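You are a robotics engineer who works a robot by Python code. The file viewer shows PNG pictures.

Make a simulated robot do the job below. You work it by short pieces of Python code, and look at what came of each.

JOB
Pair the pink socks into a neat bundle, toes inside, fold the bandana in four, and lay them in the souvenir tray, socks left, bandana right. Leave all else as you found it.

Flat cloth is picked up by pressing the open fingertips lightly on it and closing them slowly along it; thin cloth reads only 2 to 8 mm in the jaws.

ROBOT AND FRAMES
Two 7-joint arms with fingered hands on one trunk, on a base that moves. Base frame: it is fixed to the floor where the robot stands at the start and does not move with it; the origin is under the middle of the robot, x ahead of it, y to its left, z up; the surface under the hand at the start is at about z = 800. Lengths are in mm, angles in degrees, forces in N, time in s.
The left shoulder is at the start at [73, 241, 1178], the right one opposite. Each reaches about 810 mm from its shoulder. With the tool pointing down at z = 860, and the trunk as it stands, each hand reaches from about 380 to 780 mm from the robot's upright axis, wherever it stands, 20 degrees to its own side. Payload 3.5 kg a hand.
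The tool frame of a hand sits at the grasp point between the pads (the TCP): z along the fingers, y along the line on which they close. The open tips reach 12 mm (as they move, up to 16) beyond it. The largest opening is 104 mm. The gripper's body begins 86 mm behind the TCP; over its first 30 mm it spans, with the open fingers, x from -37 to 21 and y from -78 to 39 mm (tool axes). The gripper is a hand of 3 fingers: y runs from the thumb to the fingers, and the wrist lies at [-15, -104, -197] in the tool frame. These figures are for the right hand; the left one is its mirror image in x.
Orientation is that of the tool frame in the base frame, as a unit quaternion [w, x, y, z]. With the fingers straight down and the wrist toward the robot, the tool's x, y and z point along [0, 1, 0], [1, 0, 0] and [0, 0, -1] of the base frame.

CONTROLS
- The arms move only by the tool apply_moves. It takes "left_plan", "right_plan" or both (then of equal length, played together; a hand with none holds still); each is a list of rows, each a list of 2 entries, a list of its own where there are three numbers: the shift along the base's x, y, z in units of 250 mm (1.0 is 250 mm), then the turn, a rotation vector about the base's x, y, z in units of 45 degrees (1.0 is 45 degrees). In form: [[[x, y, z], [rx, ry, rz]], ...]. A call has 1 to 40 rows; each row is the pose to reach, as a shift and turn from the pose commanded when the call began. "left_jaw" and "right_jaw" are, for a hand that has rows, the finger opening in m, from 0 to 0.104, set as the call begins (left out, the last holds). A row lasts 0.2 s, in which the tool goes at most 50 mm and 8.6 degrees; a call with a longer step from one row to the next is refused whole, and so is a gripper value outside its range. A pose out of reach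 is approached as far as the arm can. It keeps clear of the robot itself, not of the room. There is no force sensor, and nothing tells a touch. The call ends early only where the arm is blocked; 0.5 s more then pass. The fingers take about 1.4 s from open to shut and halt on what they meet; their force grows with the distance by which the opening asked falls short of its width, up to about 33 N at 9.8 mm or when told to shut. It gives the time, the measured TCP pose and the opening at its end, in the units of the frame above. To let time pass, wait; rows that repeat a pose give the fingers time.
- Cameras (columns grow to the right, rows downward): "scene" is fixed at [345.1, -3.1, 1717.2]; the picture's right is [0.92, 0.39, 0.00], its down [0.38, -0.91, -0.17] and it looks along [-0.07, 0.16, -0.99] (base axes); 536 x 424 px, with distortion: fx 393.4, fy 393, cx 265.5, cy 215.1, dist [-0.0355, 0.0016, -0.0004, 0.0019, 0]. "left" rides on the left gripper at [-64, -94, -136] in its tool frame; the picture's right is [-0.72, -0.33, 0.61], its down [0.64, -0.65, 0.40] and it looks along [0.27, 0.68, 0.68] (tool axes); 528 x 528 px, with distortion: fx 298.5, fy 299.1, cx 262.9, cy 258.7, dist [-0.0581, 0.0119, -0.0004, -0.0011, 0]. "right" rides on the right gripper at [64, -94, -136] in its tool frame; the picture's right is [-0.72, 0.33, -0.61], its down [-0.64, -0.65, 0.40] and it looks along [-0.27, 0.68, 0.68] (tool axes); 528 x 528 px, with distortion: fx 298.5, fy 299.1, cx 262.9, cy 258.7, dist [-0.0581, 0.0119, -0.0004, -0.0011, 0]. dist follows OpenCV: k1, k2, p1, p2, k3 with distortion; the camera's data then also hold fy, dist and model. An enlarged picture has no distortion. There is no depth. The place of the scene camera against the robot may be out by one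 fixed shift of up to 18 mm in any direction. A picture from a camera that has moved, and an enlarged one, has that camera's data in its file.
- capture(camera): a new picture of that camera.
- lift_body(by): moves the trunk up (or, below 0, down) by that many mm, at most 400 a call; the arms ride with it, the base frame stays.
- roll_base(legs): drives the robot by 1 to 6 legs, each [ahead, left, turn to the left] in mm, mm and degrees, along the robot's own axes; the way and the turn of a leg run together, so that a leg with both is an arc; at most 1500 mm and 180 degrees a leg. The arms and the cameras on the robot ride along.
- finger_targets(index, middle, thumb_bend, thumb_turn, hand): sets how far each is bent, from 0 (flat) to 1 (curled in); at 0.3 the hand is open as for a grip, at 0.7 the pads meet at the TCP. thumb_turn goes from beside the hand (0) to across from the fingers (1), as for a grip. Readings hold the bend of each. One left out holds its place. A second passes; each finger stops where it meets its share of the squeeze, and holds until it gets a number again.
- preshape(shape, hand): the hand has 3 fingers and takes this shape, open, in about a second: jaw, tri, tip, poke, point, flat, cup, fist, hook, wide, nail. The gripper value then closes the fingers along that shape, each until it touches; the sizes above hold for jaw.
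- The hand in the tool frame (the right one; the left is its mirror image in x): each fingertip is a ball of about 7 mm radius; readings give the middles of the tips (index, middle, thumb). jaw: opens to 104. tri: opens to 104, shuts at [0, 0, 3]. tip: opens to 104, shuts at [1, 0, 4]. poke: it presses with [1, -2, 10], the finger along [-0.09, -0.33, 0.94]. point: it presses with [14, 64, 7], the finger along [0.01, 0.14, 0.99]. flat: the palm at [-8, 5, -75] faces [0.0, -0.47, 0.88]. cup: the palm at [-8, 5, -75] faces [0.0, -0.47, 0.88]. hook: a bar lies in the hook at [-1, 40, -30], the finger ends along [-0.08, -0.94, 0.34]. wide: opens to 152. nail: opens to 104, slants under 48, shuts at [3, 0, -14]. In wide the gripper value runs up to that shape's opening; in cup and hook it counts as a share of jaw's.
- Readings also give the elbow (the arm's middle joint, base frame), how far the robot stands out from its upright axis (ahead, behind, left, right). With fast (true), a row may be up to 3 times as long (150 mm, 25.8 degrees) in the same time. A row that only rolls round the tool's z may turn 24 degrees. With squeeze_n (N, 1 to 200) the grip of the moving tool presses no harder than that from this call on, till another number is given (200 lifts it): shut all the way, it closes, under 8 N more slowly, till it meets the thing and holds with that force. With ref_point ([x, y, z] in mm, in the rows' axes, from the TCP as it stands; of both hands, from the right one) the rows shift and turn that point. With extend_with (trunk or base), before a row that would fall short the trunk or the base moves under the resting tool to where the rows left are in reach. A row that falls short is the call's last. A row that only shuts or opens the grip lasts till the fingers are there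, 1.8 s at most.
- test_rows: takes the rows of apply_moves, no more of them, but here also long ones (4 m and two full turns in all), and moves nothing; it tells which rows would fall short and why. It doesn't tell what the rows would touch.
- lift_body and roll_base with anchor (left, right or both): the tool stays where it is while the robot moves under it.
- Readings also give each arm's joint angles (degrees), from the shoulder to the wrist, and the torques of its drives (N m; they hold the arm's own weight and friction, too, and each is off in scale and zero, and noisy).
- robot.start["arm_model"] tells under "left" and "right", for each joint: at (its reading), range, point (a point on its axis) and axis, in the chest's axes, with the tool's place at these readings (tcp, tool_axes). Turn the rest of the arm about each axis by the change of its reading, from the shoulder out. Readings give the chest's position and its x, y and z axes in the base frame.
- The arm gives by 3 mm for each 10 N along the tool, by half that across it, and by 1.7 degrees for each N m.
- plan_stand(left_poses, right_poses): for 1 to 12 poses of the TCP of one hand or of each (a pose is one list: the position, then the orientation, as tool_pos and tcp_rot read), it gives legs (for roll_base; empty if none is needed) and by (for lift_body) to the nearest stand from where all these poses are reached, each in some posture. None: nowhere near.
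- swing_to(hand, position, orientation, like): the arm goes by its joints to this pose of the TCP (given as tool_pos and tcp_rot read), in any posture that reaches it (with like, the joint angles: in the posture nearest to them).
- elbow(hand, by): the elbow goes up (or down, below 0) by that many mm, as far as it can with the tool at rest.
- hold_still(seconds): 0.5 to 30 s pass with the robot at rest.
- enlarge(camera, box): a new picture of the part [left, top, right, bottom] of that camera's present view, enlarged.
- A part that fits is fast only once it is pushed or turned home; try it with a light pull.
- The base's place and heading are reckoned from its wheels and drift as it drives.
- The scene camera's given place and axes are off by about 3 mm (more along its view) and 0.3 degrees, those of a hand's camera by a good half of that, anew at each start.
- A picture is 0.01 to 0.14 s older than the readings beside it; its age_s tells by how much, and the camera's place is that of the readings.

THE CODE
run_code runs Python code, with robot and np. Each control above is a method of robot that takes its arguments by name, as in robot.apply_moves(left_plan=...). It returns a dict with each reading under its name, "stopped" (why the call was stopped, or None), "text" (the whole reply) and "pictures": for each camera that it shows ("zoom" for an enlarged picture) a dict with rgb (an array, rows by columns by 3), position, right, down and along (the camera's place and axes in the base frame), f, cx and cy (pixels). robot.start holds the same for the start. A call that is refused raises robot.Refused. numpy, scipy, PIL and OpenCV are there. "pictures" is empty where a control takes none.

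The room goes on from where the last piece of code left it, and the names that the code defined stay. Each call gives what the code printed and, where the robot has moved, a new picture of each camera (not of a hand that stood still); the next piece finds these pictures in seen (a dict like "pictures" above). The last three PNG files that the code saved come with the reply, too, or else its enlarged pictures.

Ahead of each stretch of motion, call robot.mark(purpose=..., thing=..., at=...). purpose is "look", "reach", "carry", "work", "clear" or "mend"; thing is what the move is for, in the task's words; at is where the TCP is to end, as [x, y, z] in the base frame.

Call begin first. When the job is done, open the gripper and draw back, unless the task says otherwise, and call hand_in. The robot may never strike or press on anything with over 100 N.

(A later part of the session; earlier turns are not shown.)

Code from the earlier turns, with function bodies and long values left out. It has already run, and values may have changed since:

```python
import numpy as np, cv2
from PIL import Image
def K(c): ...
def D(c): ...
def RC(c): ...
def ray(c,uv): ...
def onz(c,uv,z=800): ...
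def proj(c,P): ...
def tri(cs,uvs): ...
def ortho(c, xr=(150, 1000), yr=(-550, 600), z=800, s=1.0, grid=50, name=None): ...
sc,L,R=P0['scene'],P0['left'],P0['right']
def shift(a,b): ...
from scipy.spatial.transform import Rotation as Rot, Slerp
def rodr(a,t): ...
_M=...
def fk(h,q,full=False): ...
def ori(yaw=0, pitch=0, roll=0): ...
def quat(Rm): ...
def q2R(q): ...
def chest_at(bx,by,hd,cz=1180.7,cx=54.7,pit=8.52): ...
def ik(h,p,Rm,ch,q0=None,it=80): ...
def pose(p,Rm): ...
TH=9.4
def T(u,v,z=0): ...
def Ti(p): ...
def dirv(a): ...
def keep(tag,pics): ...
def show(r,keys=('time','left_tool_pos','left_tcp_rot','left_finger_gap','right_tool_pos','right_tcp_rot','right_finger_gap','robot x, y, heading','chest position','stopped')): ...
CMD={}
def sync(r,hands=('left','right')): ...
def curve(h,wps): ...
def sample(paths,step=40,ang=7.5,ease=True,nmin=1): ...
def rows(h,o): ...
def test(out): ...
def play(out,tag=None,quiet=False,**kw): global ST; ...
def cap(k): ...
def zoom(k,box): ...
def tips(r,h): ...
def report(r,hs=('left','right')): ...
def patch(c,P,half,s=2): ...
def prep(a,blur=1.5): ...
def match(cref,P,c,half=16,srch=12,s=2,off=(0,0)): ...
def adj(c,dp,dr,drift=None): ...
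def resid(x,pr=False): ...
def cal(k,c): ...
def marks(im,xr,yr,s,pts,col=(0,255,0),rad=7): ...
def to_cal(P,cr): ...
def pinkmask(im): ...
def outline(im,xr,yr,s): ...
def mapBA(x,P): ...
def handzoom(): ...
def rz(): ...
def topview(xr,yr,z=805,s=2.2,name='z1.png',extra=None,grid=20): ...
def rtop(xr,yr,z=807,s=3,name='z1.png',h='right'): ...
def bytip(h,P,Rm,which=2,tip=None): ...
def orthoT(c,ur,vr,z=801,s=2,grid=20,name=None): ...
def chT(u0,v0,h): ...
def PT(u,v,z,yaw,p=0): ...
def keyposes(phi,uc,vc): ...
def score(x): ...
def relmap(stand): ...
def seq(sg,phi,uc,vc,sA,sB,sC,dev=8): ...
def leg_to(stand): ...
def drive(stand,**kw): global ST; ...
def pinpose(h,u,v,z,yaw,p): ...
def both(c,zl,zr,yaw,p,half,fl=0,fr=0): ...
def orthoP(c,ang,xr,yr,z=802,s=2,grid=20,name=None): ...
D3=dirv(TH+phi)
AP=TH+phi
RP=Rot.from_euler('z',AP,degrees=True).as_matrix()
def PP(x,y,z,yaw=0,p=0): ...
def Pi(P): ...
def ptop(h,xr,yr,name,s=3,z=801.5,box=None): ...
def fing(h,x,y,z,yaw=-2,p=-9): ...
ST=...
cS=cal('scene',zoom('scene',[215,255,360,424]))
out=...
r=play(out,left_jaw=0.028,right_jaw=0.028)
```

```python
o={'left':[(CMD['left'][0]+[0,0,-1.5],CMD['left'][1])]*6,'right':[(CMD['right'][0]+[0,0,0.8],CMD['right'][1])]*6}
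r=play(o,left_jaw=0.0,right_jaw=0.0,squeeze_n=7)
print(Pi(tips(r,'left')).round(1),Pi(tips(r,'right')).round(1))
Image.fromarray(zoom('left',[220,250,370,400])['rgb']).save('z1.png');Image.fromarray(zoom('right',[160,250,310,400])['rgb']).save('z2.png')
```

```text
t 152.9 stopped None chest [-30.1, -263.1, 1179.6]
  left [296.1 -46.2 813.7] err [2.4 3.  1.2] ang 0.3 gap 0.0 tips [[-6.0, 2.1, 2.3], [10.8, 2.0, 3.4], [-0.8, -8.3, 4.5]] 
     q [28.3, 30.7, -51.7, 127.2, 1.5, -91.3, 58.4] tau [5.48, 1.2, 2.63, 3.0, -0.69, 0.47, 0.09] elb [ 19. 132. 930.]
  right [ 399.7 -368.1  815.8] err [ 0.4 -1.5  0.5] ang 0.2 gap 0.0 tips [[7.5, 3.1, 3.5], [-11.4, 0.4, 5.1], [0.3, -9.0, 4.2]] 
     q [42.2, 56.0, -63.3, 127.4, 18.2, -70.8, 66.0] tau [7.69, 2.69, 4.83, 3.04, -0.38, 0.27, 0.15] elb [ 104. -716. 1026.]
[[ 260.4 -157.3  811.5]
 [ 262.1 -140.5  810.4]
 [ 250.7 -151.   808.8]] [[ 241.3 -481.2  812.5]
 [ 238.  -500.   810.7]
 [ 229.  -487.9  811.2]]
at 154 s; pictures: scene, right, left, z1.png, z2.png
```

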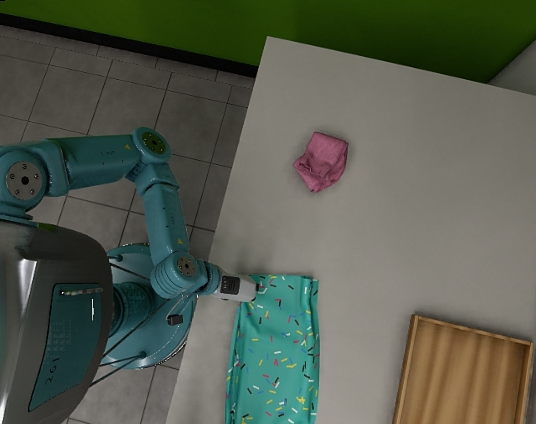

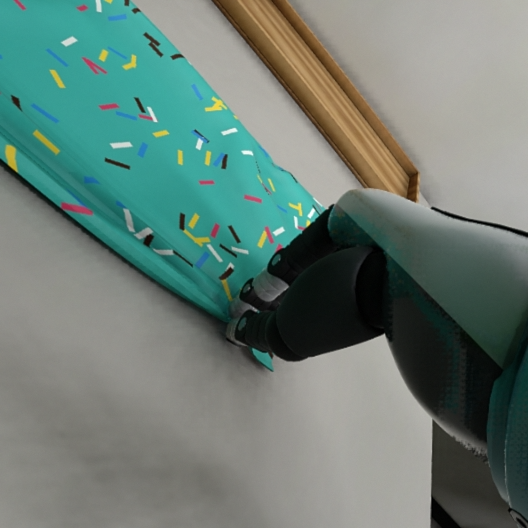

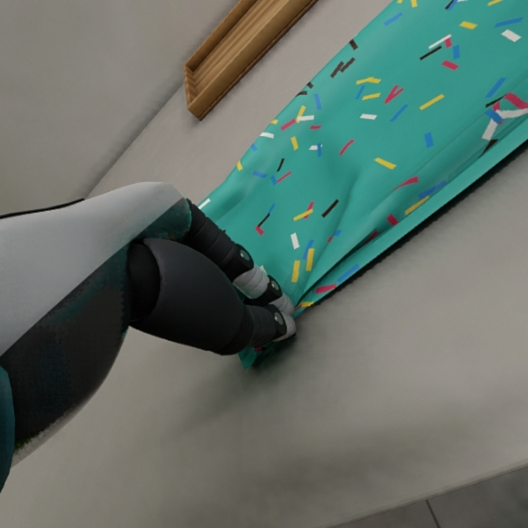

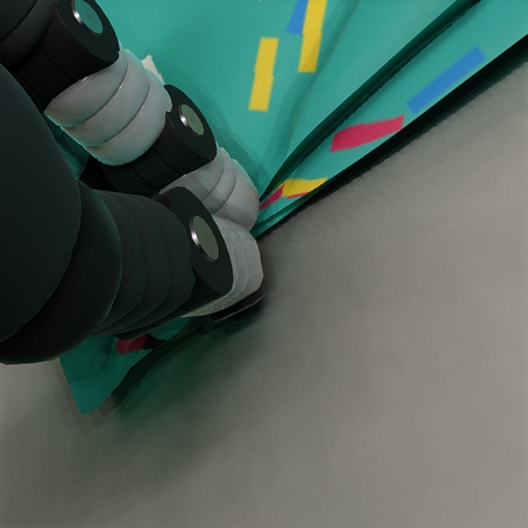

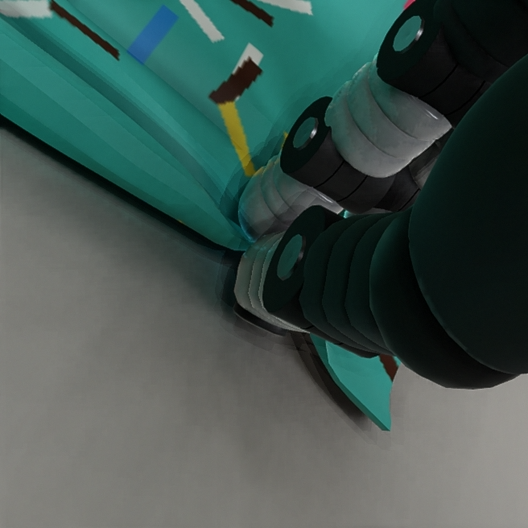

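```python
sync(ST)
PIN={'left':np.array([0.5,-3,3.5]),'right':np.array([-1,-4,4.2])}
def pinP(h,x,y,z,yaw,p):
    P,Rm=PP(x,y,z,yaw,p);return (P-Rm@PIN[h],Rm)
print([Pi(CMD[h][0]+CMD[h][1]@PIN[h]).round(1) for h in CMD])
out=sample({'left':[pinP('left',257,-149.5,825,-5,4),pinP('left',275,-149,860,-4,8)],'right':[pinP('right',237,-489,826,-2,4),pinP('right',258,-489.5,860,-2,8)]},step=14)
r=play(out)
handzoom()
```

```text
[array([ 256.1, -150.3,  810.1]), array([ 234. , -489.4,  811.4])]
t 159.9 stopped None chest [-30.1, -263.1, 1179.6]
  left [312.5 -40.5 864.5] err [-0.4 -2.4  0.6] ang 0.3 gap 0.0 tips [[-6.0, 2.7, 4.4], [10.6, 0.8, 4.9], [0.3, -6.8, 4.0]] 
     q [32.9, 29.4, -50.8, 131.4, 0.0, -97.8, 58.3] tau [5.57, 1.76, 2.69, 3.03, -0.78, 0.48, 0.1] elb [ 38. 127. 934.]
  right [ 420.8 -356.5  863.9] err [-0.9  3.  -0.8] ang 0.1 gap 0.0 tips [[7.5, 3.1, 3.5], [-11.4, 0.4, 5.1], [1.4, -7.9, 4.3]] 
     q [45.8, 56.1, -60.0, 130.6, 18.7, -73.5, 65.4] tau [8.25, 3.29, 5.13, 3.09, -0.51, 0.28, 0.13] elb [ 120. -717. 1038.]
at 161 s; pictures: scene, right, left, z1.png, z2.png
```

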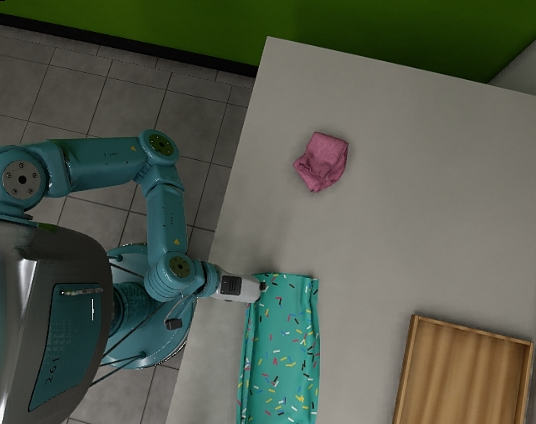

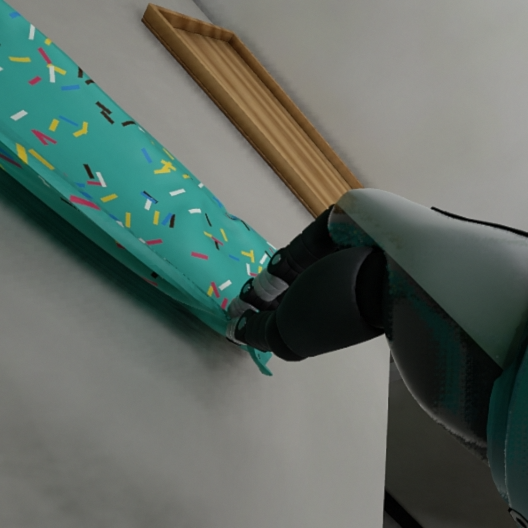

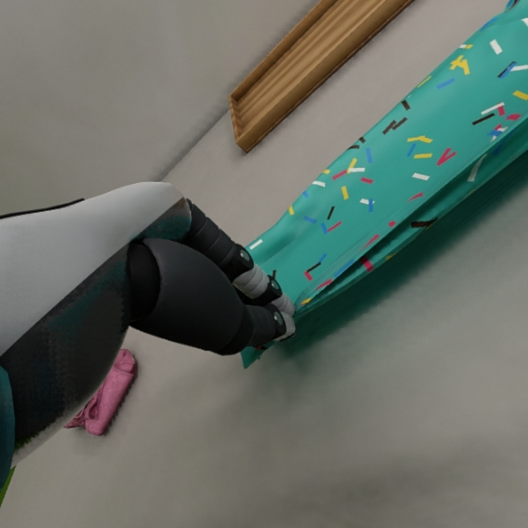

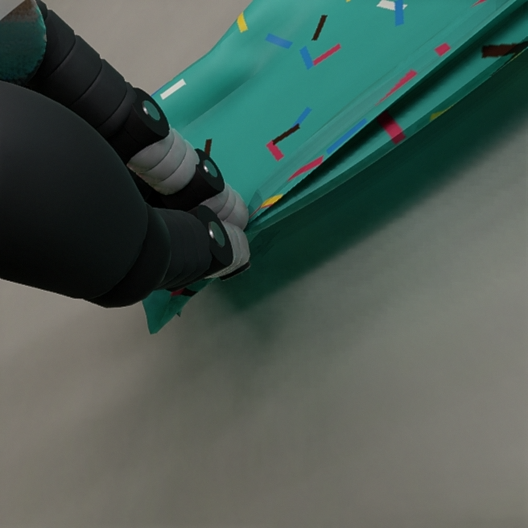

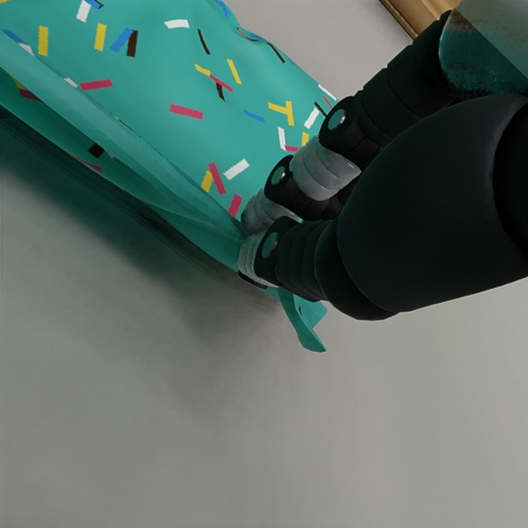

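```python
out=sample({'left':[pinP('left',370,-148,945,-2,16),pinP('left',490,-147,1012,0,24)],'right':[pinP('right',365,-489,945,-1,16),pinP('right',490,-489,1012,0,24)]},step=28)
test(out)
r=play(out)
Image.fromarray(zoom('scene',[290,250,430,424])['rgb']).save('z1.png')
```

```text
11 rows: every row is in reach
left fingertips at the last pose, as now bent (base frame): [[516.0, 36.0, 1013.0], [510.0, 52.0, 1012.0], [507.0, 39.0, 1010.0]]
right fingertips at the last pose, as now bent (base frame): [[638.0, -265.0, 1013.0], [643.0, -282.0, 1012.0], [631.0, -274.0, 1009.0]]
t 167.9 stopped None chest [-31.4, -263.1, 1182.2]
  left [ 510.1   39.9 1015.7] err [-1.2 -2.  -0.7] ang 0.3 gap 0.0 tips [[-6.0, 2.7, 4.4], [10.6, 0.8, 4.9], [0.3, -7.0, 3.2]] 
     q [61.0, 20.9, -42.1, 100.1, 5.6, -83.8, 47.1] tau [10.39, 1.15, 3.32, 2.55, -0.86, 0.79, 0.1] elb [ 156.   98. 1019.]
  right [ 635.9 -274.5 1017.2] err [-0.2  0.4 -0.3] ang 0.2 gap 0.0 tips [[7.5, 3.1, 3.5], [-11.4, 0.4, 5.1], [1.4, -7.9, 4.3]] 
     q [72.8, 34.4, -55.7, 90.2, 28.2, -60.2, 44.1] tau [13.7, 0.83, 5.44, 3.28, -0.47, 0.5, 0.25] elb [ 224. -617. 1079.]
at 168 s; pictures: scene, right, left, z1.png
```

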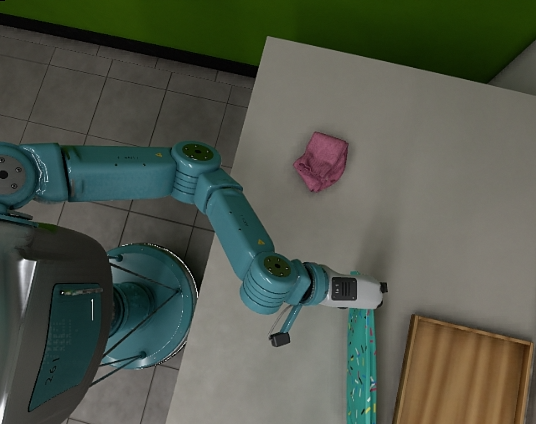

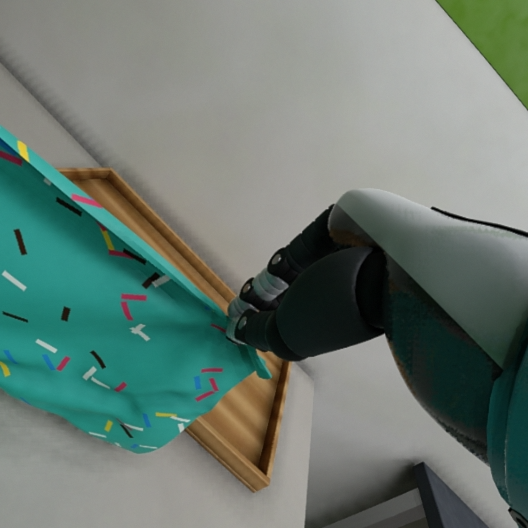

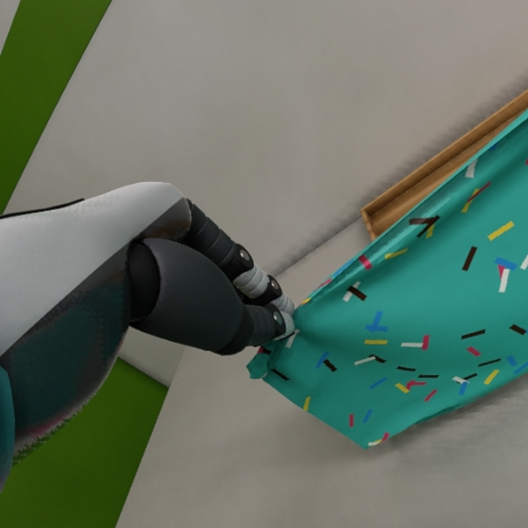

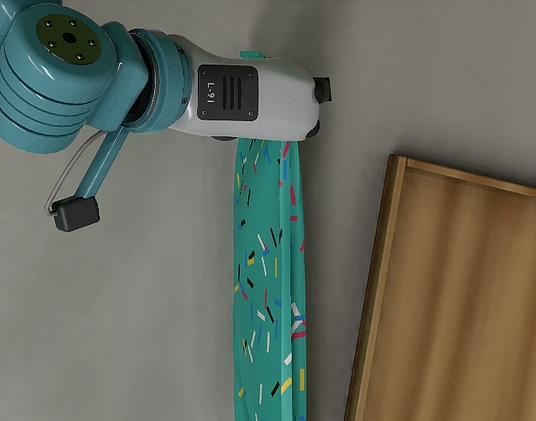

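```python
Image.fromarray(zoom('left',[290,270,528,508])['rgb']).save('z1.png');Image.fromarray(zoom('right',[0,270,238,508])['rgb']).save('z2.png')
Image.fromarray(zoom('scene',[325,300,405,424])['rgb']).resize((600,930),Image.BICUBIC).save('z3.png')
```

```text
at 173 s; pictures: z1.png, z2.png, z3.png
```

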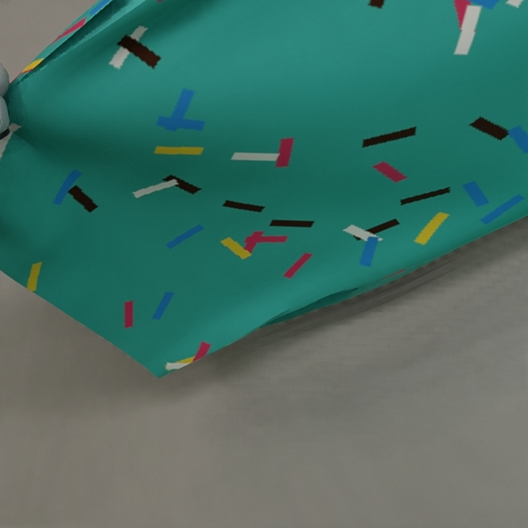

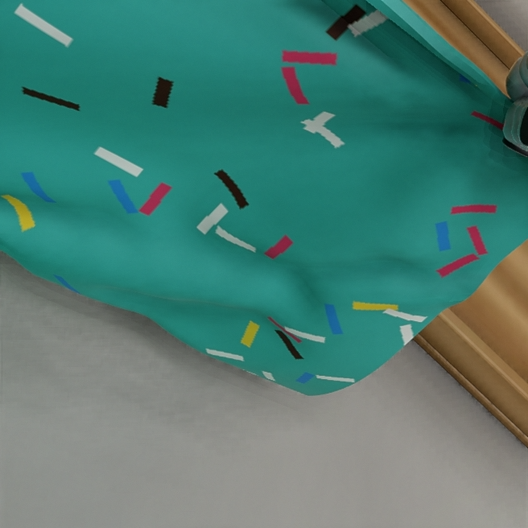

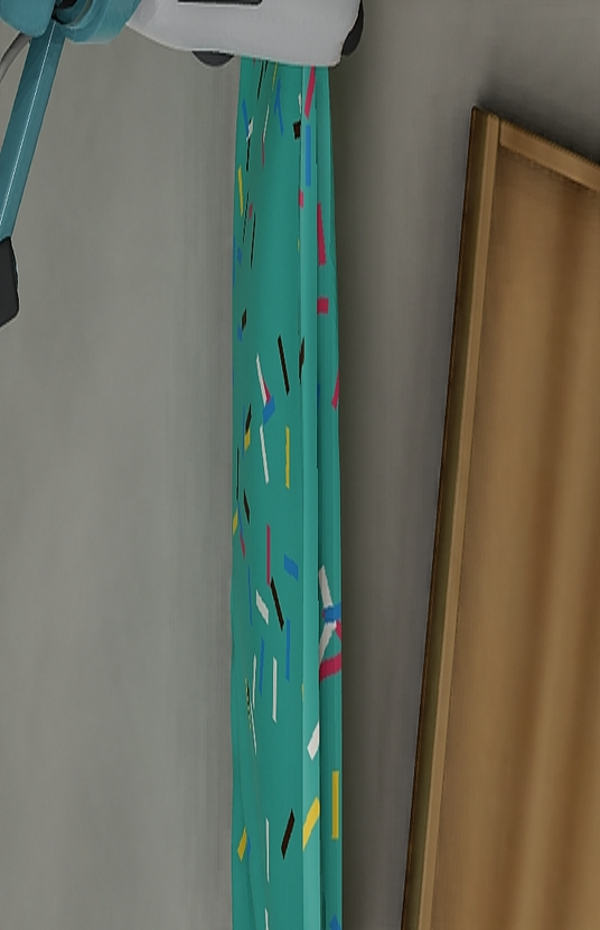

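```python
robot.mark(purpose='work',thing='lay the halved bandana down',at=[float(x) for x in PP(285,-147,822)[0]])
ws=[(480,985,25),(445,958,27),(370,888,31),(310,836,35),(285,816,36)]
out=sample({'left':[pinP('left',x,-147,z,0,p) for x,z,p in ws],'right':[pinP('right',x,-489,z,0,p) for x,z,p in ws]},step=22)
r=play(out)
cS=cal('scene',zoom('scene',[225,255,370,424]))
orthoP(cS,AP,(220,520),(-480,-80),s=2.6,name='z1.png')
Image.fromarray(zoom('scene',[290,258,360,328])['rgb']).save('z2.png')
```

```text
t 177.1 stopped None chest [-29.9, -263.4, 1179.0]
  left [319.7 -33.6 821.1] err [ 0.2 -0.4  0.5] ang 0.5 gap 0.0 tips [[-6.0, 2.7, 4.4], [10.6, 0.8, 4.9], [0.3, -7.0, 3.2]] 
     q [18.0, 31.4, -61.8, 121.9, -47.2, -77.0, 77.6] tau [3.84, 1.61, 1.95, 3.47, -0.94, 0.14, 0.07] elb [-33. 128. 914.]
  right [ 442.2 -347.9  818.2] err [-1.9  2.2 -3.5] ang 0.3 gap 0.0 tips [[7.5, 3.1, 3.5], [-11.4, 0.4, 5.1], [1.3, -6.3, 4.1]] 
     q [20.1, 51.6, -55.2, 120.4, -36.8, -50.6, 85.9] tau [6.29, 4.02, 3.51, 3.74, -0.47, -0.1, 0.1] elb [  50. -705.  976.]
at 179 s; pictures: scene, right, left, z1.png, z2.png
```

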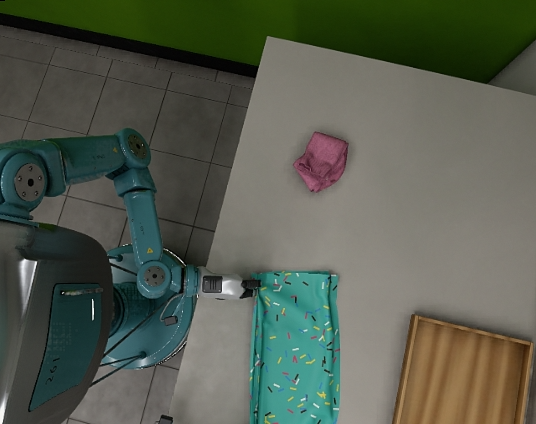

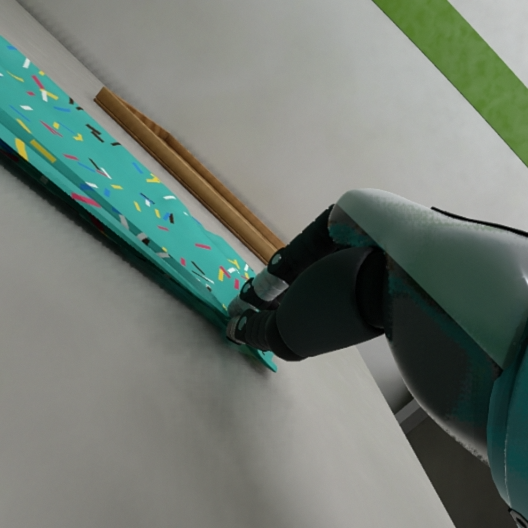

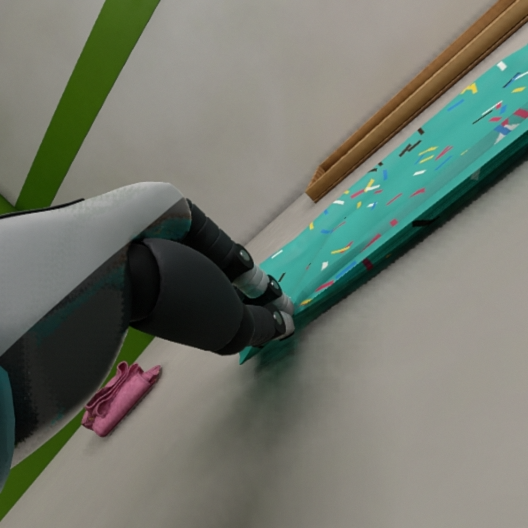

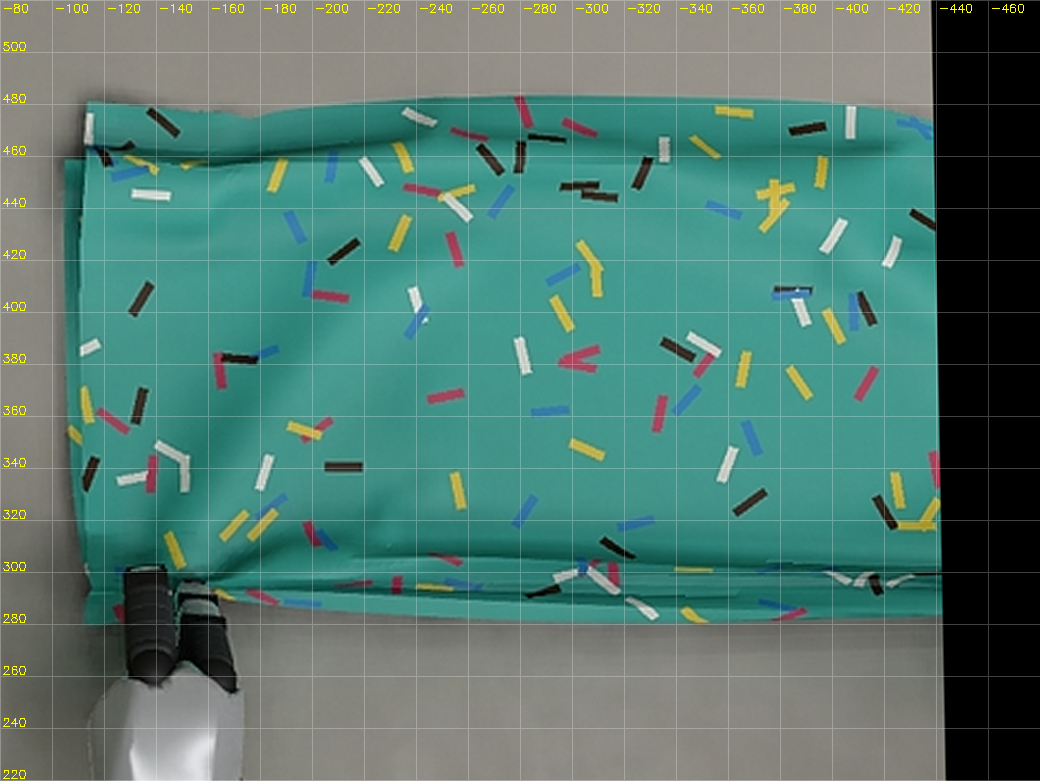

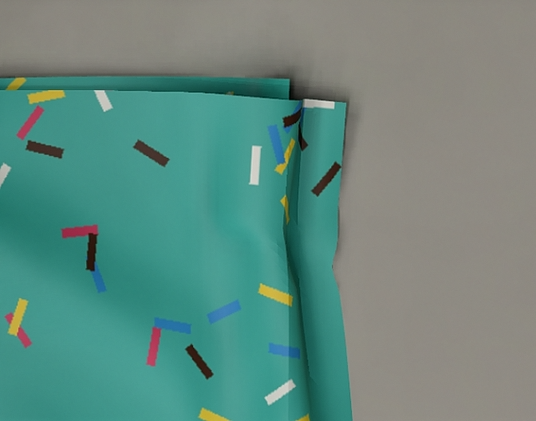

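```python
robot.mark(purpose='clear',thing='bandana fold',at=[float(x) for x in CMD['left'][0]+[0,0,50]])
o={h:[(CMD[h][0]+b*D3+[0,0,z],ori(AP,p)) for b,z,p in [(0,4,36),(-1,9,36),(-3,13,36),(-6,19,35),(-8,30,33),(-4,48,28)]] for h in ('left','right')}
r=play(o,left_jaw=0.06,right_jaw=0.06,squeeze_n=200)
cS=cal('scene',zoom('scene',[225,255,370,424]))
orthoP(cS,AP,(220,520),(-480,-80),s=2.6,name='z1.png')
def PPr(x,y,z,yaw,p,roll): return RP@np.array([x,y,z],float),ori(AP+yaw,p,roll)
def PTr(u,v,z,yaw,p,roll): return T(u,v,z),ori(TH+yaw,p,roll)
def seq2(sg,sB,sC,half=72,rl=8):
    B,Cc=relmap(sB),relmap(sC);x=372+sg*half
    return [B(*PPr(x,-318,880,-90,3,-sg*rl)),B(*PPr(x,-318,811,-90,0,-sg*rl)),B(*PPr(x,-345,900,-90,5,-sg*rl)),B(*PPr(x,-345,1030,-85,15,-sg*rl)),
      Cc(*PTr(750,-445+sg*half,1040,0,28,-sg*rl)),Cc(*PTr(915,-445+sg*half,1000,0,33,-sg*rl)),Cc(*PTr(730,-445+sg*half,832,0,30,-sg*rl))]
for sB,sC in [((79,212,-48),(100,-445,0)),((48,187,-42),(100,-445,0))]:
  for rl in (0,8):
    out={h:seq2(sg,sB,sC,rl=rl) for h,sg in (('left',1),('right',-1))}
    print(sB,rl,robot.test_rows(**{h+'_plan':rows(h,o) for h,o in out.items()})['text'].split('left fingertips')[0])
    bx,by,hd=ST['robot x, y, heading'];ch=chest_at(bx,by,hd)
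    for h in out:
        s_=''
        for p,Rm in out[h]:
            q,e,m,el=ik(h,p,Rm,ch,q0=None,it=60);rg=_M[h]['rg'];j=np.argmin(np.minimum(q-rg[:,0],rg[:,1]-q))
            s_+=f' {m:.0f}(j{j+1})' if e<3 else f' X{e:.0f}'
        print('  ',h,s_)
    print('   cams apart',np.linalg.norm(out['left'][1][0]+out['left'][1][1]@[-64,-94,-136]-out['right'][1][0]-out['right'][1][1]@[64,-94,-136]))
```

```text
t 180.3 stopped None chest [-30.2, -263.5, 1179.4]
  left [316.  -36.9 867.9] err [ 0.2 -2.2 -0.7] ang 0.3 gap 58.5 tips [[-6.5, 36.9, 4.0], [10.8, 37.3, 4.3], [0.1, -38.1, 3.2]] 
     q [22.6, 29.9, -57.2, 132.3, -31.8, -87.4, 64.8] tau [4.85, 0.86, 2.16, 3.39, -0.96, 0.43, 0.1] elb [ -8. 124. 915.]
  right [ 439.1 -350.1  869. ] err [-1.3  1.4 -0.7] ang 0.3 gap 59.0 tips [[6.1, 37.3, 4.4], [-11.5, 36.7, 4.4], [-0.1, -38.4, 2.7]] 
     q [29.2, 56.1, -53.9, 130.9, -11.9, -60.0, 72.3] tau [6.23, 3.86, 4.42, 3.86, -0.68, 0.24, 0.16] elb [  73. -719. 1005.]
(79, 212, -48) 0 every row is in reach

   left  32(j2) 30(j2) 29(j2) 31(j2) 32(j2) 18(j2) 31(j2)
   right  4(j6) 13(j6) 5(j6) 6(j6) 32(j6) 21(j2) 40(j2)
   cams apart 15.999999999999975
(79, 212, -48) 8 every row is in reach

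   left  32(j2) 30(j2) 29(j2) 32(j2) 33(j2) 20(j2) 31(j2)
   right  9(j6) 19(j6) 10(j6) 2(j6) 39(j6) 24(j2) 42(j2)
   cams apart 55.10077066221677
(48, 187, -42) 0 every row is in reach

   left  29(j2) 27(j2) 26(j2) 29(j2) 32(j2) 18(j2) 31(j2)
   right  1(j6) 10(j6) 1(j6) 8(j6) 32(j6) 21(j2) 40(j2)
   cams apart 15.999999999999943
(48, 187, -42) 8 every row is in reach

   left  29(j2) 27(j2) 26(j2) 29(j2) 33(j2) 20(j2) 31(j2)
   right  5(j6) 15(j6) 6(j6) 5(j6) 39(j6) 24(j2) 42(j2)
   cams apart 55.10077066221674
at 180 s; pictures: scene, right, left, z1.png
```

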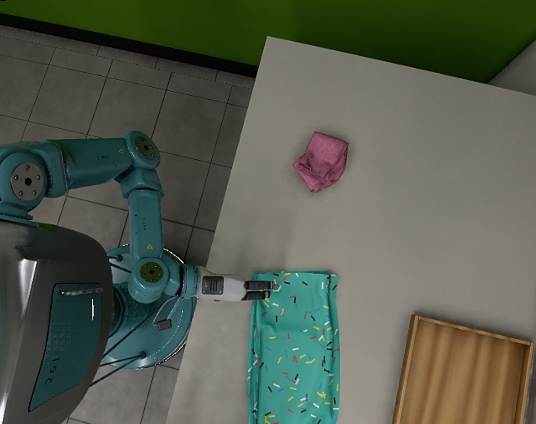

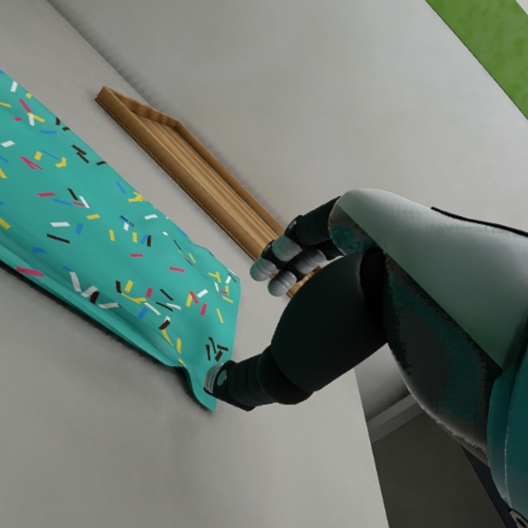

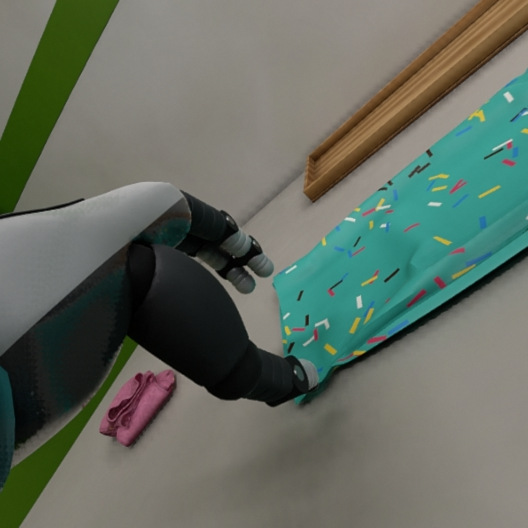

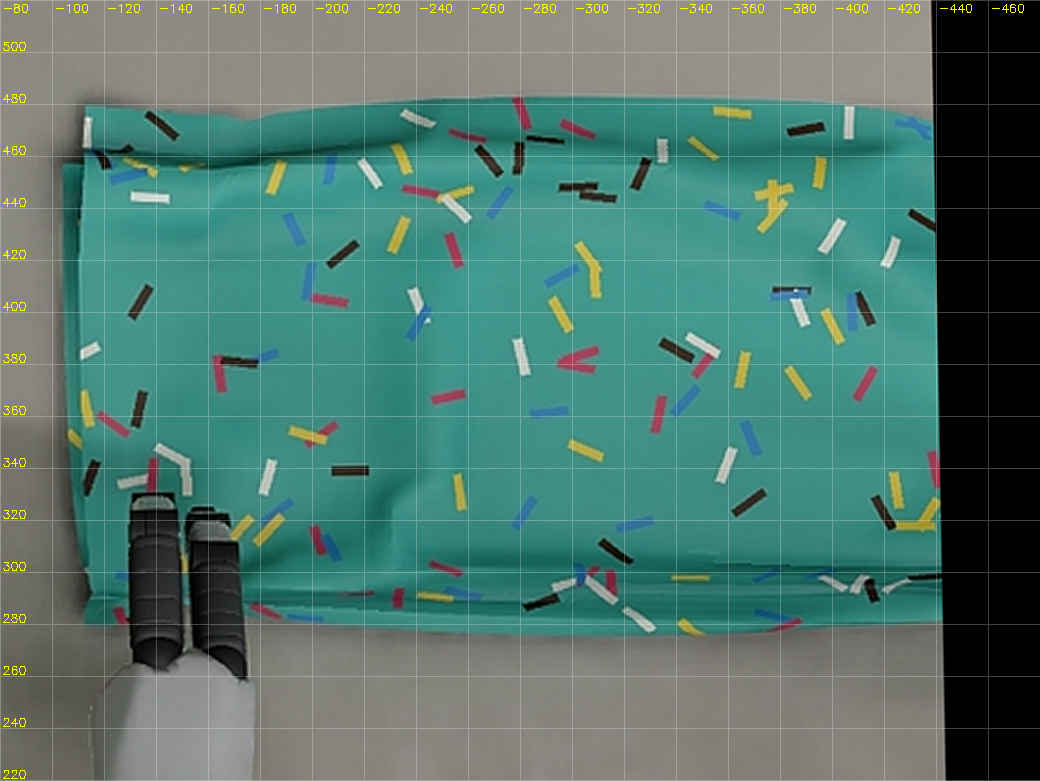

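```python
sB=(79,212,-48);B=relmap(sB)
XL,XR,YC=444,300,-317
hl=PPr(XL,YC,880,-90,2,-10);hr=PPr(XR,YC,880,-90,2,10)
robot.mark(purpose='reach',thing='bandana, middle of both long edges',at=[float(x) for x in hl[0]])
tl=B(*hl);tr_=B(*hr)
mid=lambda h,t:((CMD[h][0]+t[0])/2+[0,0,20],Slerp([0,1],Rot.from_matrix([CMD[h][1],t[1]]))(0.5).as_matrix())
out=sample({'left':[mid('left',tl),tl],'right':[mid('right',tr_),tr_]},step=38)
print([round(np.linalg.norm(a[0]+a[1]@[-64,-94,-136]-b[0]-b[1]@[64,-94,-136])) for a,b in zip(out['left'],out['right'])])
test(out)
r=play(out,left_jaw=0.064,right_jaw=0.064)
print(robot.plan_stand(left_poses=[pose(*hl)],right_poses=[pose(*hr)])['text'])
```

```text
[199, 174, 150, 127, 106, 87, 71, 65]
8 rows: every row is in reach
left fingertips at the last pose, as now bent (base frame): [[526.0, -113.0, 878.0], [531.0, -97.0, 875.0], [456.0, -88.0, 875.0]]
right fingertips at the last pose, as now bent (base frame): [[492.0, -236.0, 877.0], [488.0, -252.0, 874.0], [418.0, -222.0, 874.0]]
t 182.5 stopped None chest [-30.2, -263.6, 1179.5]
  left [491.5 -97.4 879.5] err [-1.  -1.8 -0.5] ang 0.3 gap 62.4 tips [[-5.8, 39.8, 3.9], [11.6, 37.9, 4.0], [0.2, -40.5, 3.3]] 
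     q [59.8, 14.3, -47.5, 79.3, 44.6, -67.1, 16.7] tau [10.16, 0.28, 3.22, 3.04, -0.11, 0.78, 0.09] elb [ 162.   63. 1005.]
  right [ 456.2 -231.9  876.8] err [ 1.5  2.7 -3.2] ang 0.2 gap 62.1 tips [[5.8, 38.1, 4.2], [-10.5, 38.8, 3.7], [0.7, -40.0, 2.4]] 
     q [46.9, 15.3, -50.1, 107.7, 2.2, -104.4, 80.1] tau [11.47, -2.5, 3.29, 3.91, -0.36, 0.12, 0.09] elb [ 172. -530.  953.]
legs: [[150.0, -75.0, 0.0]]
by: 0.0
at 183 s; pictures: scene, right, left
```

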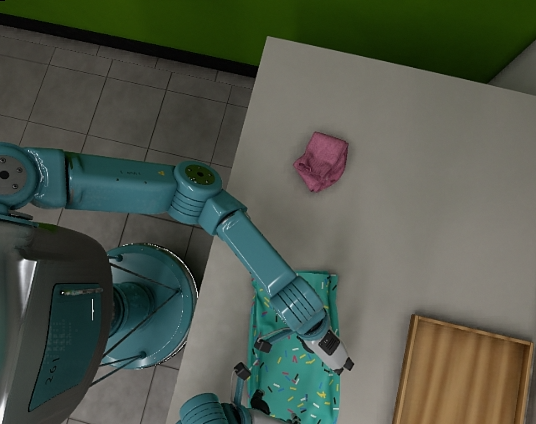

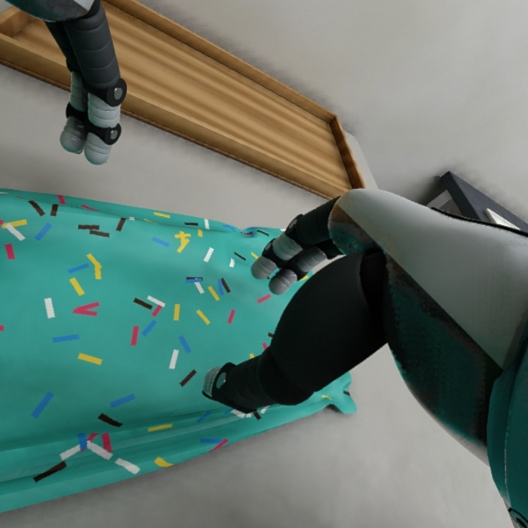

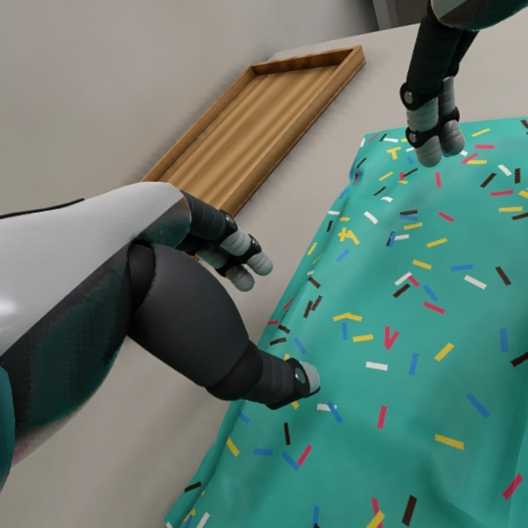

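```python
cl=cal('left',cap('left'));cr=cal('right',cap('right'))
zl=cal('left',zoom('left',[230,20,380,170]));zr=cal('right',zoom('right',[270,80,400,210]))
Image.fromarray(zl['rgb']).save('z1.png');Image.fromarray(zr['rgb']).save('z2.png')
TR_L,TR_R,TR_ZL,TR_ZR=cl,cr,zl,zr
r=drive(sB)
```

```text
[21.434324799175325, 530.07975320929, -53.400000000000006]
base [45.9, 207.0, -40.6] [ 79. 197.   0.] -50.0
t 185.7 stopped None chest [84.8, 172.9, 1179.3]
  left [ 518.3 -163.7  878.9] err [-0.6  1.2 -1.1] ang 0.2 gap 62.4 tips [[-5.8, 39.8, 3.9], [11.6, 37.9, 4.0], [0.2, -40.5, 3.3]] 
     q [59.9, 14.3, -47.5, 79.2, 44.7, -67.1, 16.3] tau [10.35, 0.0, 3.31, 2.9, -0.08, 0.72, 0.08] elb [ 509.  146. 1007.]
  right [ 386.6 -209.4  877. ] err [ 3.5  3.4 -3. ] ang 0.1 gap 62.1 tips [[5.8, 38.1, 4.2], [-10.5, 38.8, 3.7], [0.7, -40.0, 2.4]] 
     q [46.9, 15.4, -50.1, 107.7, 2.3, -104.4, 80.1] tau [11.77, -2.15, 4.26, 4.1, -0.51, 0.32, 0.15] elb [  25. -204.  956.]
at 186 s; pictures: scene, right, left, z1.png, z2.png
```

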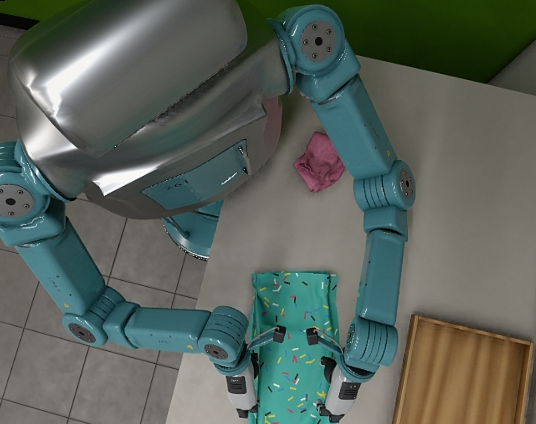

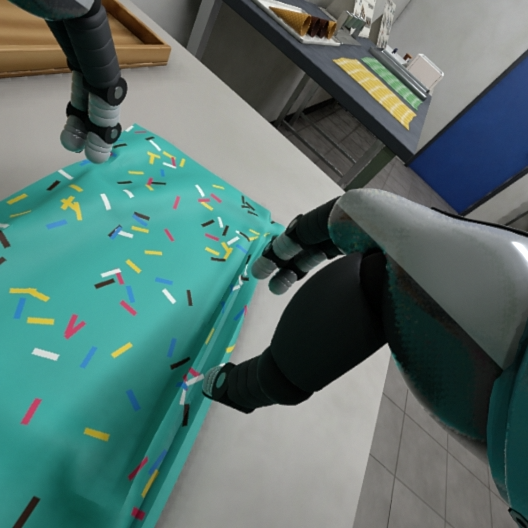

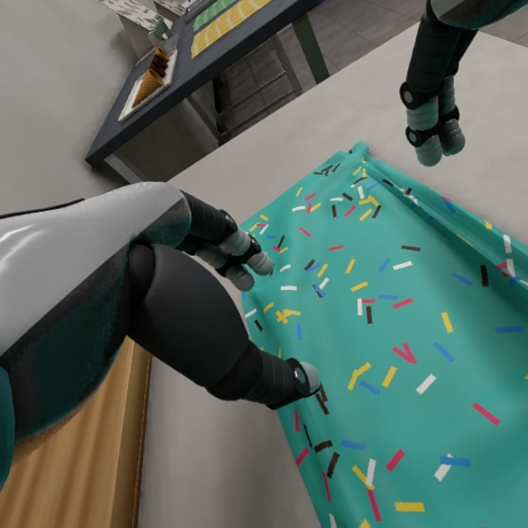

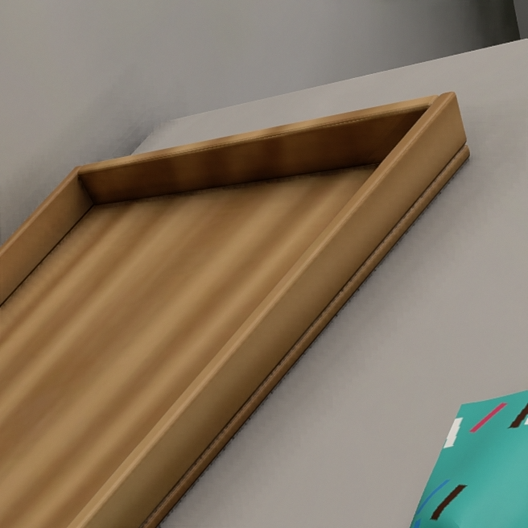

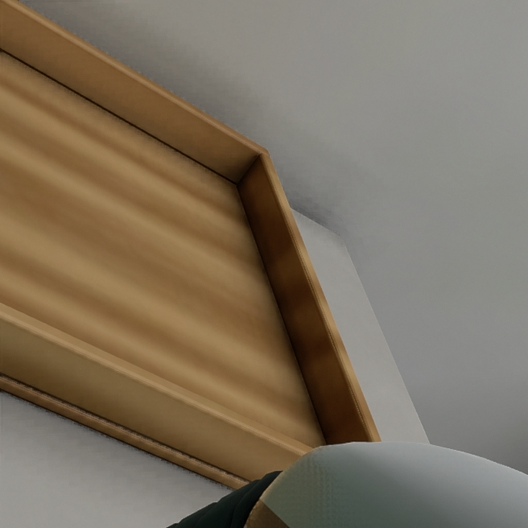

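```python
sync(ST)
print({k:ST[k] for k in ST if k not in ('pictures','text')})
import inspect
```

```text
{'stopped': None, 'time': 185.7, 'left_tool_pos': [518.3, -163.7, 878.9], 'left_tcp_rot': [0.03, 0.982, 0.167, -0.082], 'left_finger_gap': 62.4, 'left_shape': 'jaw', 'left_bend': [0.46, 0.46, 0.46, 1.0], 'left_fingertips': [[-5.8, 39.8, 3.9], [11.6, 37.9, 4.0], [0.2, -40.5, 3.3]], 'left_joint angles': [59.9, 14.3, -47.5, 79.2, 44.7, -67.1, 16.3], 'left_joint torques': [10.35, 0.0, 3.31, 2.9, -0.08, 0.72, 0.08], 'left_elbow': [478.0, 227.6, 1007.2], 'right_tool_pos': [386.6, -209.4, 877.0], 'right_tcp_rot': [0.003, 0.982, 0.169, 0.088], 'right_finger_gap': 62.1, 'right_shape': 'jaw', 'right_bend': [0.46, 0.46, 0.46, 1.0], 'right_fingertips': [[5.8, 38.1, 4.2], [-10.5, 38.8, 3.7], [0.7, -40.0, 2.4]], 'right_joint angles': [46.9, 15.4, -50.1, 107.7, 2.3, -104.4, 80.1], 'right_joint torques': [11.77, -2.15, 4.26, 4.1, -0.51, 0.32, 0.15], 'right_elbow': [58.3, -197.3, 956.1], 'trunk travel left (down, up)': [-274.0, 480.0], 'robot x, y, heading': [45.9, 207.0, -40.6], 'stands out': [673.0, 240.0, 370.0, 366.0], 'chest position': [84.8, 172.9, 1179.3], 'chest axes': [[0.7522, -0.6419, -0.149], [0.6492, 0.7606, 0.0005], [0.113, -0.0971, 0.9888]]}
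at 186 s; pictures: none, as the robot has not moved
```

```python
xr,yr=(230,530),(-580,-60)
P=np.array([RP@np.array([x,y,803.]) for x in xr for y in yr]);uv=proj(sc,P);print(uv)
box=[max(0,uv[:,0].min()-5),max(0,uv[:,1].min()-5),min(536,uv[:,0].max()+5),min(424,uv[:,1].max()+5)]
c=cal('scene',zoom('scene',box));im=orthoP(c,AP,xr,yr,803,2);Image.fromarray(im).save('a1.png')
cl=ptop('left',xr,yr,'a2.png',s=2,z=803)
cr=ptop('right',xr,yr,'a3.png',s=2,z=803)
print(Pi(tips(ST,'left')).round(1),Pi(tips(ST,'right')).round(1))
```

```text
[[218.22242665 493.46519253]
 [227.49995839 251.28811096]
 [358.48508791 497.38297103]
 [356.69317611 254.67314792]]
[[ 415.1 -381.2  877.3]
 [ 432.3 -379.9  874.2]
 [ 423.8 -301.2  874.3]] [[ 288.6 -374.4  875.2]
 [ 272.4 -374.6  872.9]
 [ 286.1 -296.2  873.3]]
at 186 s; pictures: a1.png, a2.png, a3.png
```

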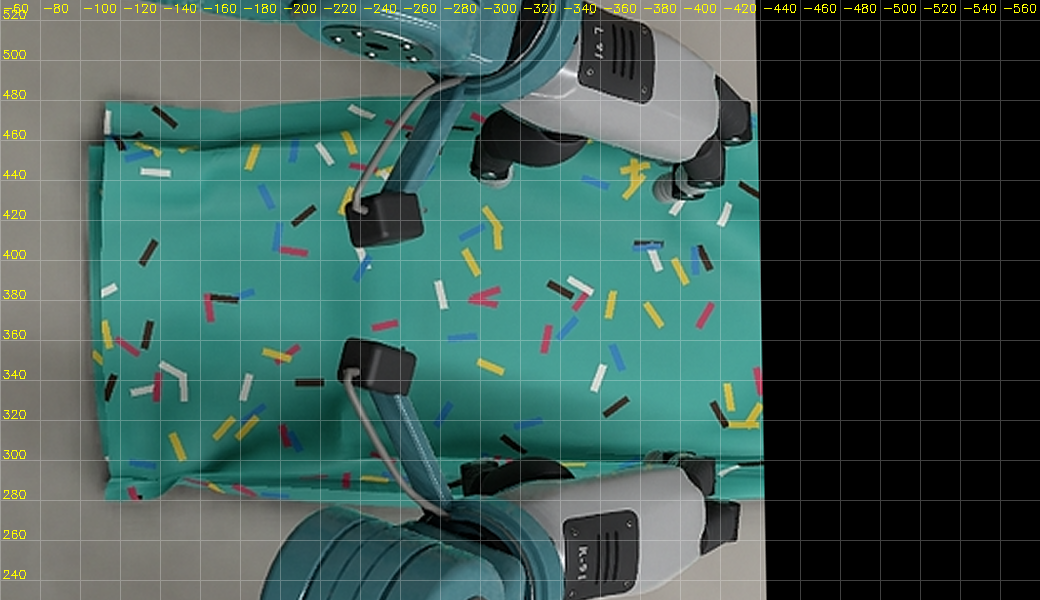

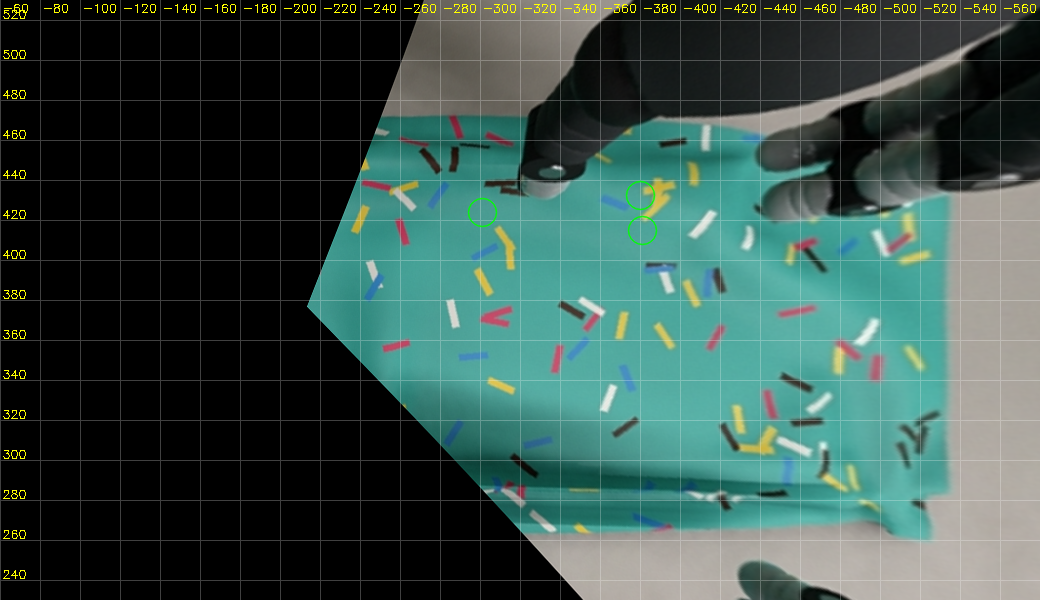

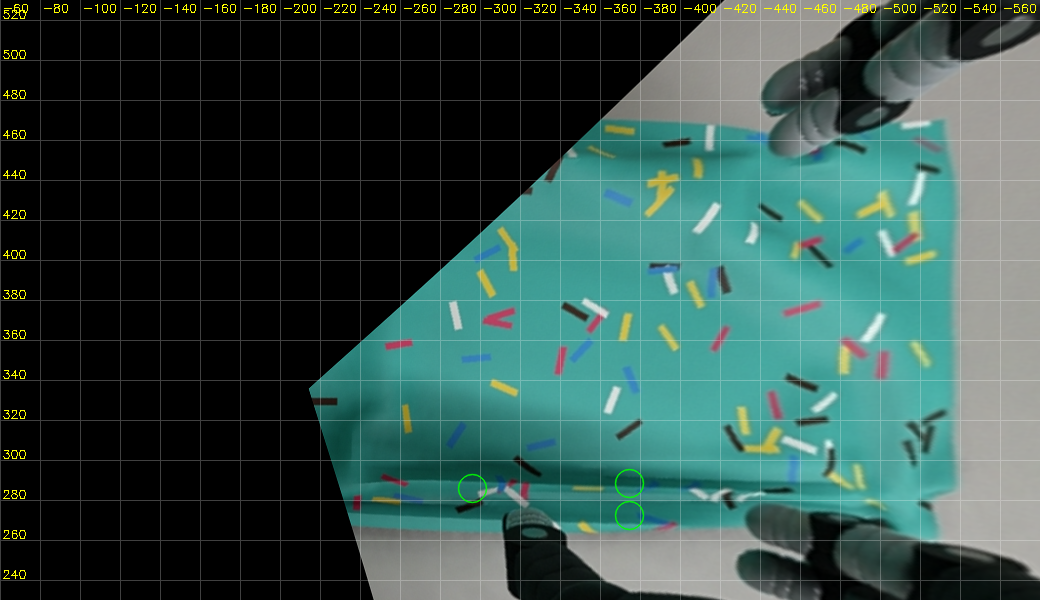

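```python
YC=-324
gl=PPr(433,YC,810.5,-90,0,-10);gr=PPr(299,YC,810.5,-90,0,10)
ul=PPr(432,YC,832,-90,0,-10);ur=PPr(298,YC,832,-90,0,10)
out=sample({'left':[ul,gl],'right':[ur,gr]},step=16)
test(out)
for h,g in (('left',gl),('right',gr)):
    print(h,Pi(g[0]+np.array(ST[h+'_fingertips'])@g[1].T).round(1))
robot.mark(purpose='reach',thing='bandana, middle of the folded strip',at=list(gr[0]))
r=play(out,left_jaw=.058,right_jaw=.058)
print(Pi(tips(ST,'left')).round(1),Pi(tips(ST,'right')).round(1))
cl=ptop('left',(260,500),(-480,-260),'a2.png',s=3.5,z=803)
cr=ptop('right',(240,480),(-480,-260),'a3.png',s=3.5,z=803)
```

```text
6 rows: every row is in reach
left fingertips at the last pose, as now bent (base frame): [[530.0, -182.0, 809.0], [545.0, -176.0, 806.0], [507.0, -106.0, 809.0]]
right fingertips at the last pose, as now bent (base frame): [[417.0, -225.0, 808.0], [402.0, -232.0, 805.0], [383.0, -155.0, 807.0]]
left [[ 426.6 -363.8  807.7]
 [ 443.7 -361.9  804.5]
 [ 432.6 -283.5  807.2]]
right [[ 305.4 -362.1  807.4]
 [ 289.3 -362.8  805. ]
 [ 300.1 -284.   808.3]]
t 187.3 stopped None chest [85.9, 173.1, 1179.8]
  left [ 522.5 -142.8  814.6] err [1.1 0.9 4.1] ang 0.6 gap 58.1 tips [[-5.8, 36.1, 3.9], [11.2, 36.4, 3.6], [0.3, -36.4, 3.4]] 
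     q [53.5, 15.6, -48.4, 76.6, 42.2, -60.7, 15.1] tau [8.39, 0.57, 2.47, 2.68, 0.01, 0.28, 0.12] elb [497. 165. 980.]
  right [ 398.6 -193.9  813.1] err [ 2.  -1.3  2.6] ang 0.8 gap 57.5 tips [[6.3, 36.2, 3.6], [-10.9, 35.5, 3.3], [-0.3, -35.7, 3.4]] 
     q [42.0, 13.8, -52.7, 99.9, -0.9, -93.9, 81.9] tau [6.5, -1.81, 1.15, 2.9, 0.57, -0.16, 0.2] elb [  20. -181.  937.]
[[ 427.8 -359.7  812.1]
 [ 444.6 -360.1  809.4]
 [ 434.3 -287.2  810.9]] [[ 307.2 -362.2  811.1]
 [ 290.2 -361.5  808.4]
 [ 300.7 -290.3  809.2]]
at 187 s; pictures: scene, right, left, a2.png, a3.png
```

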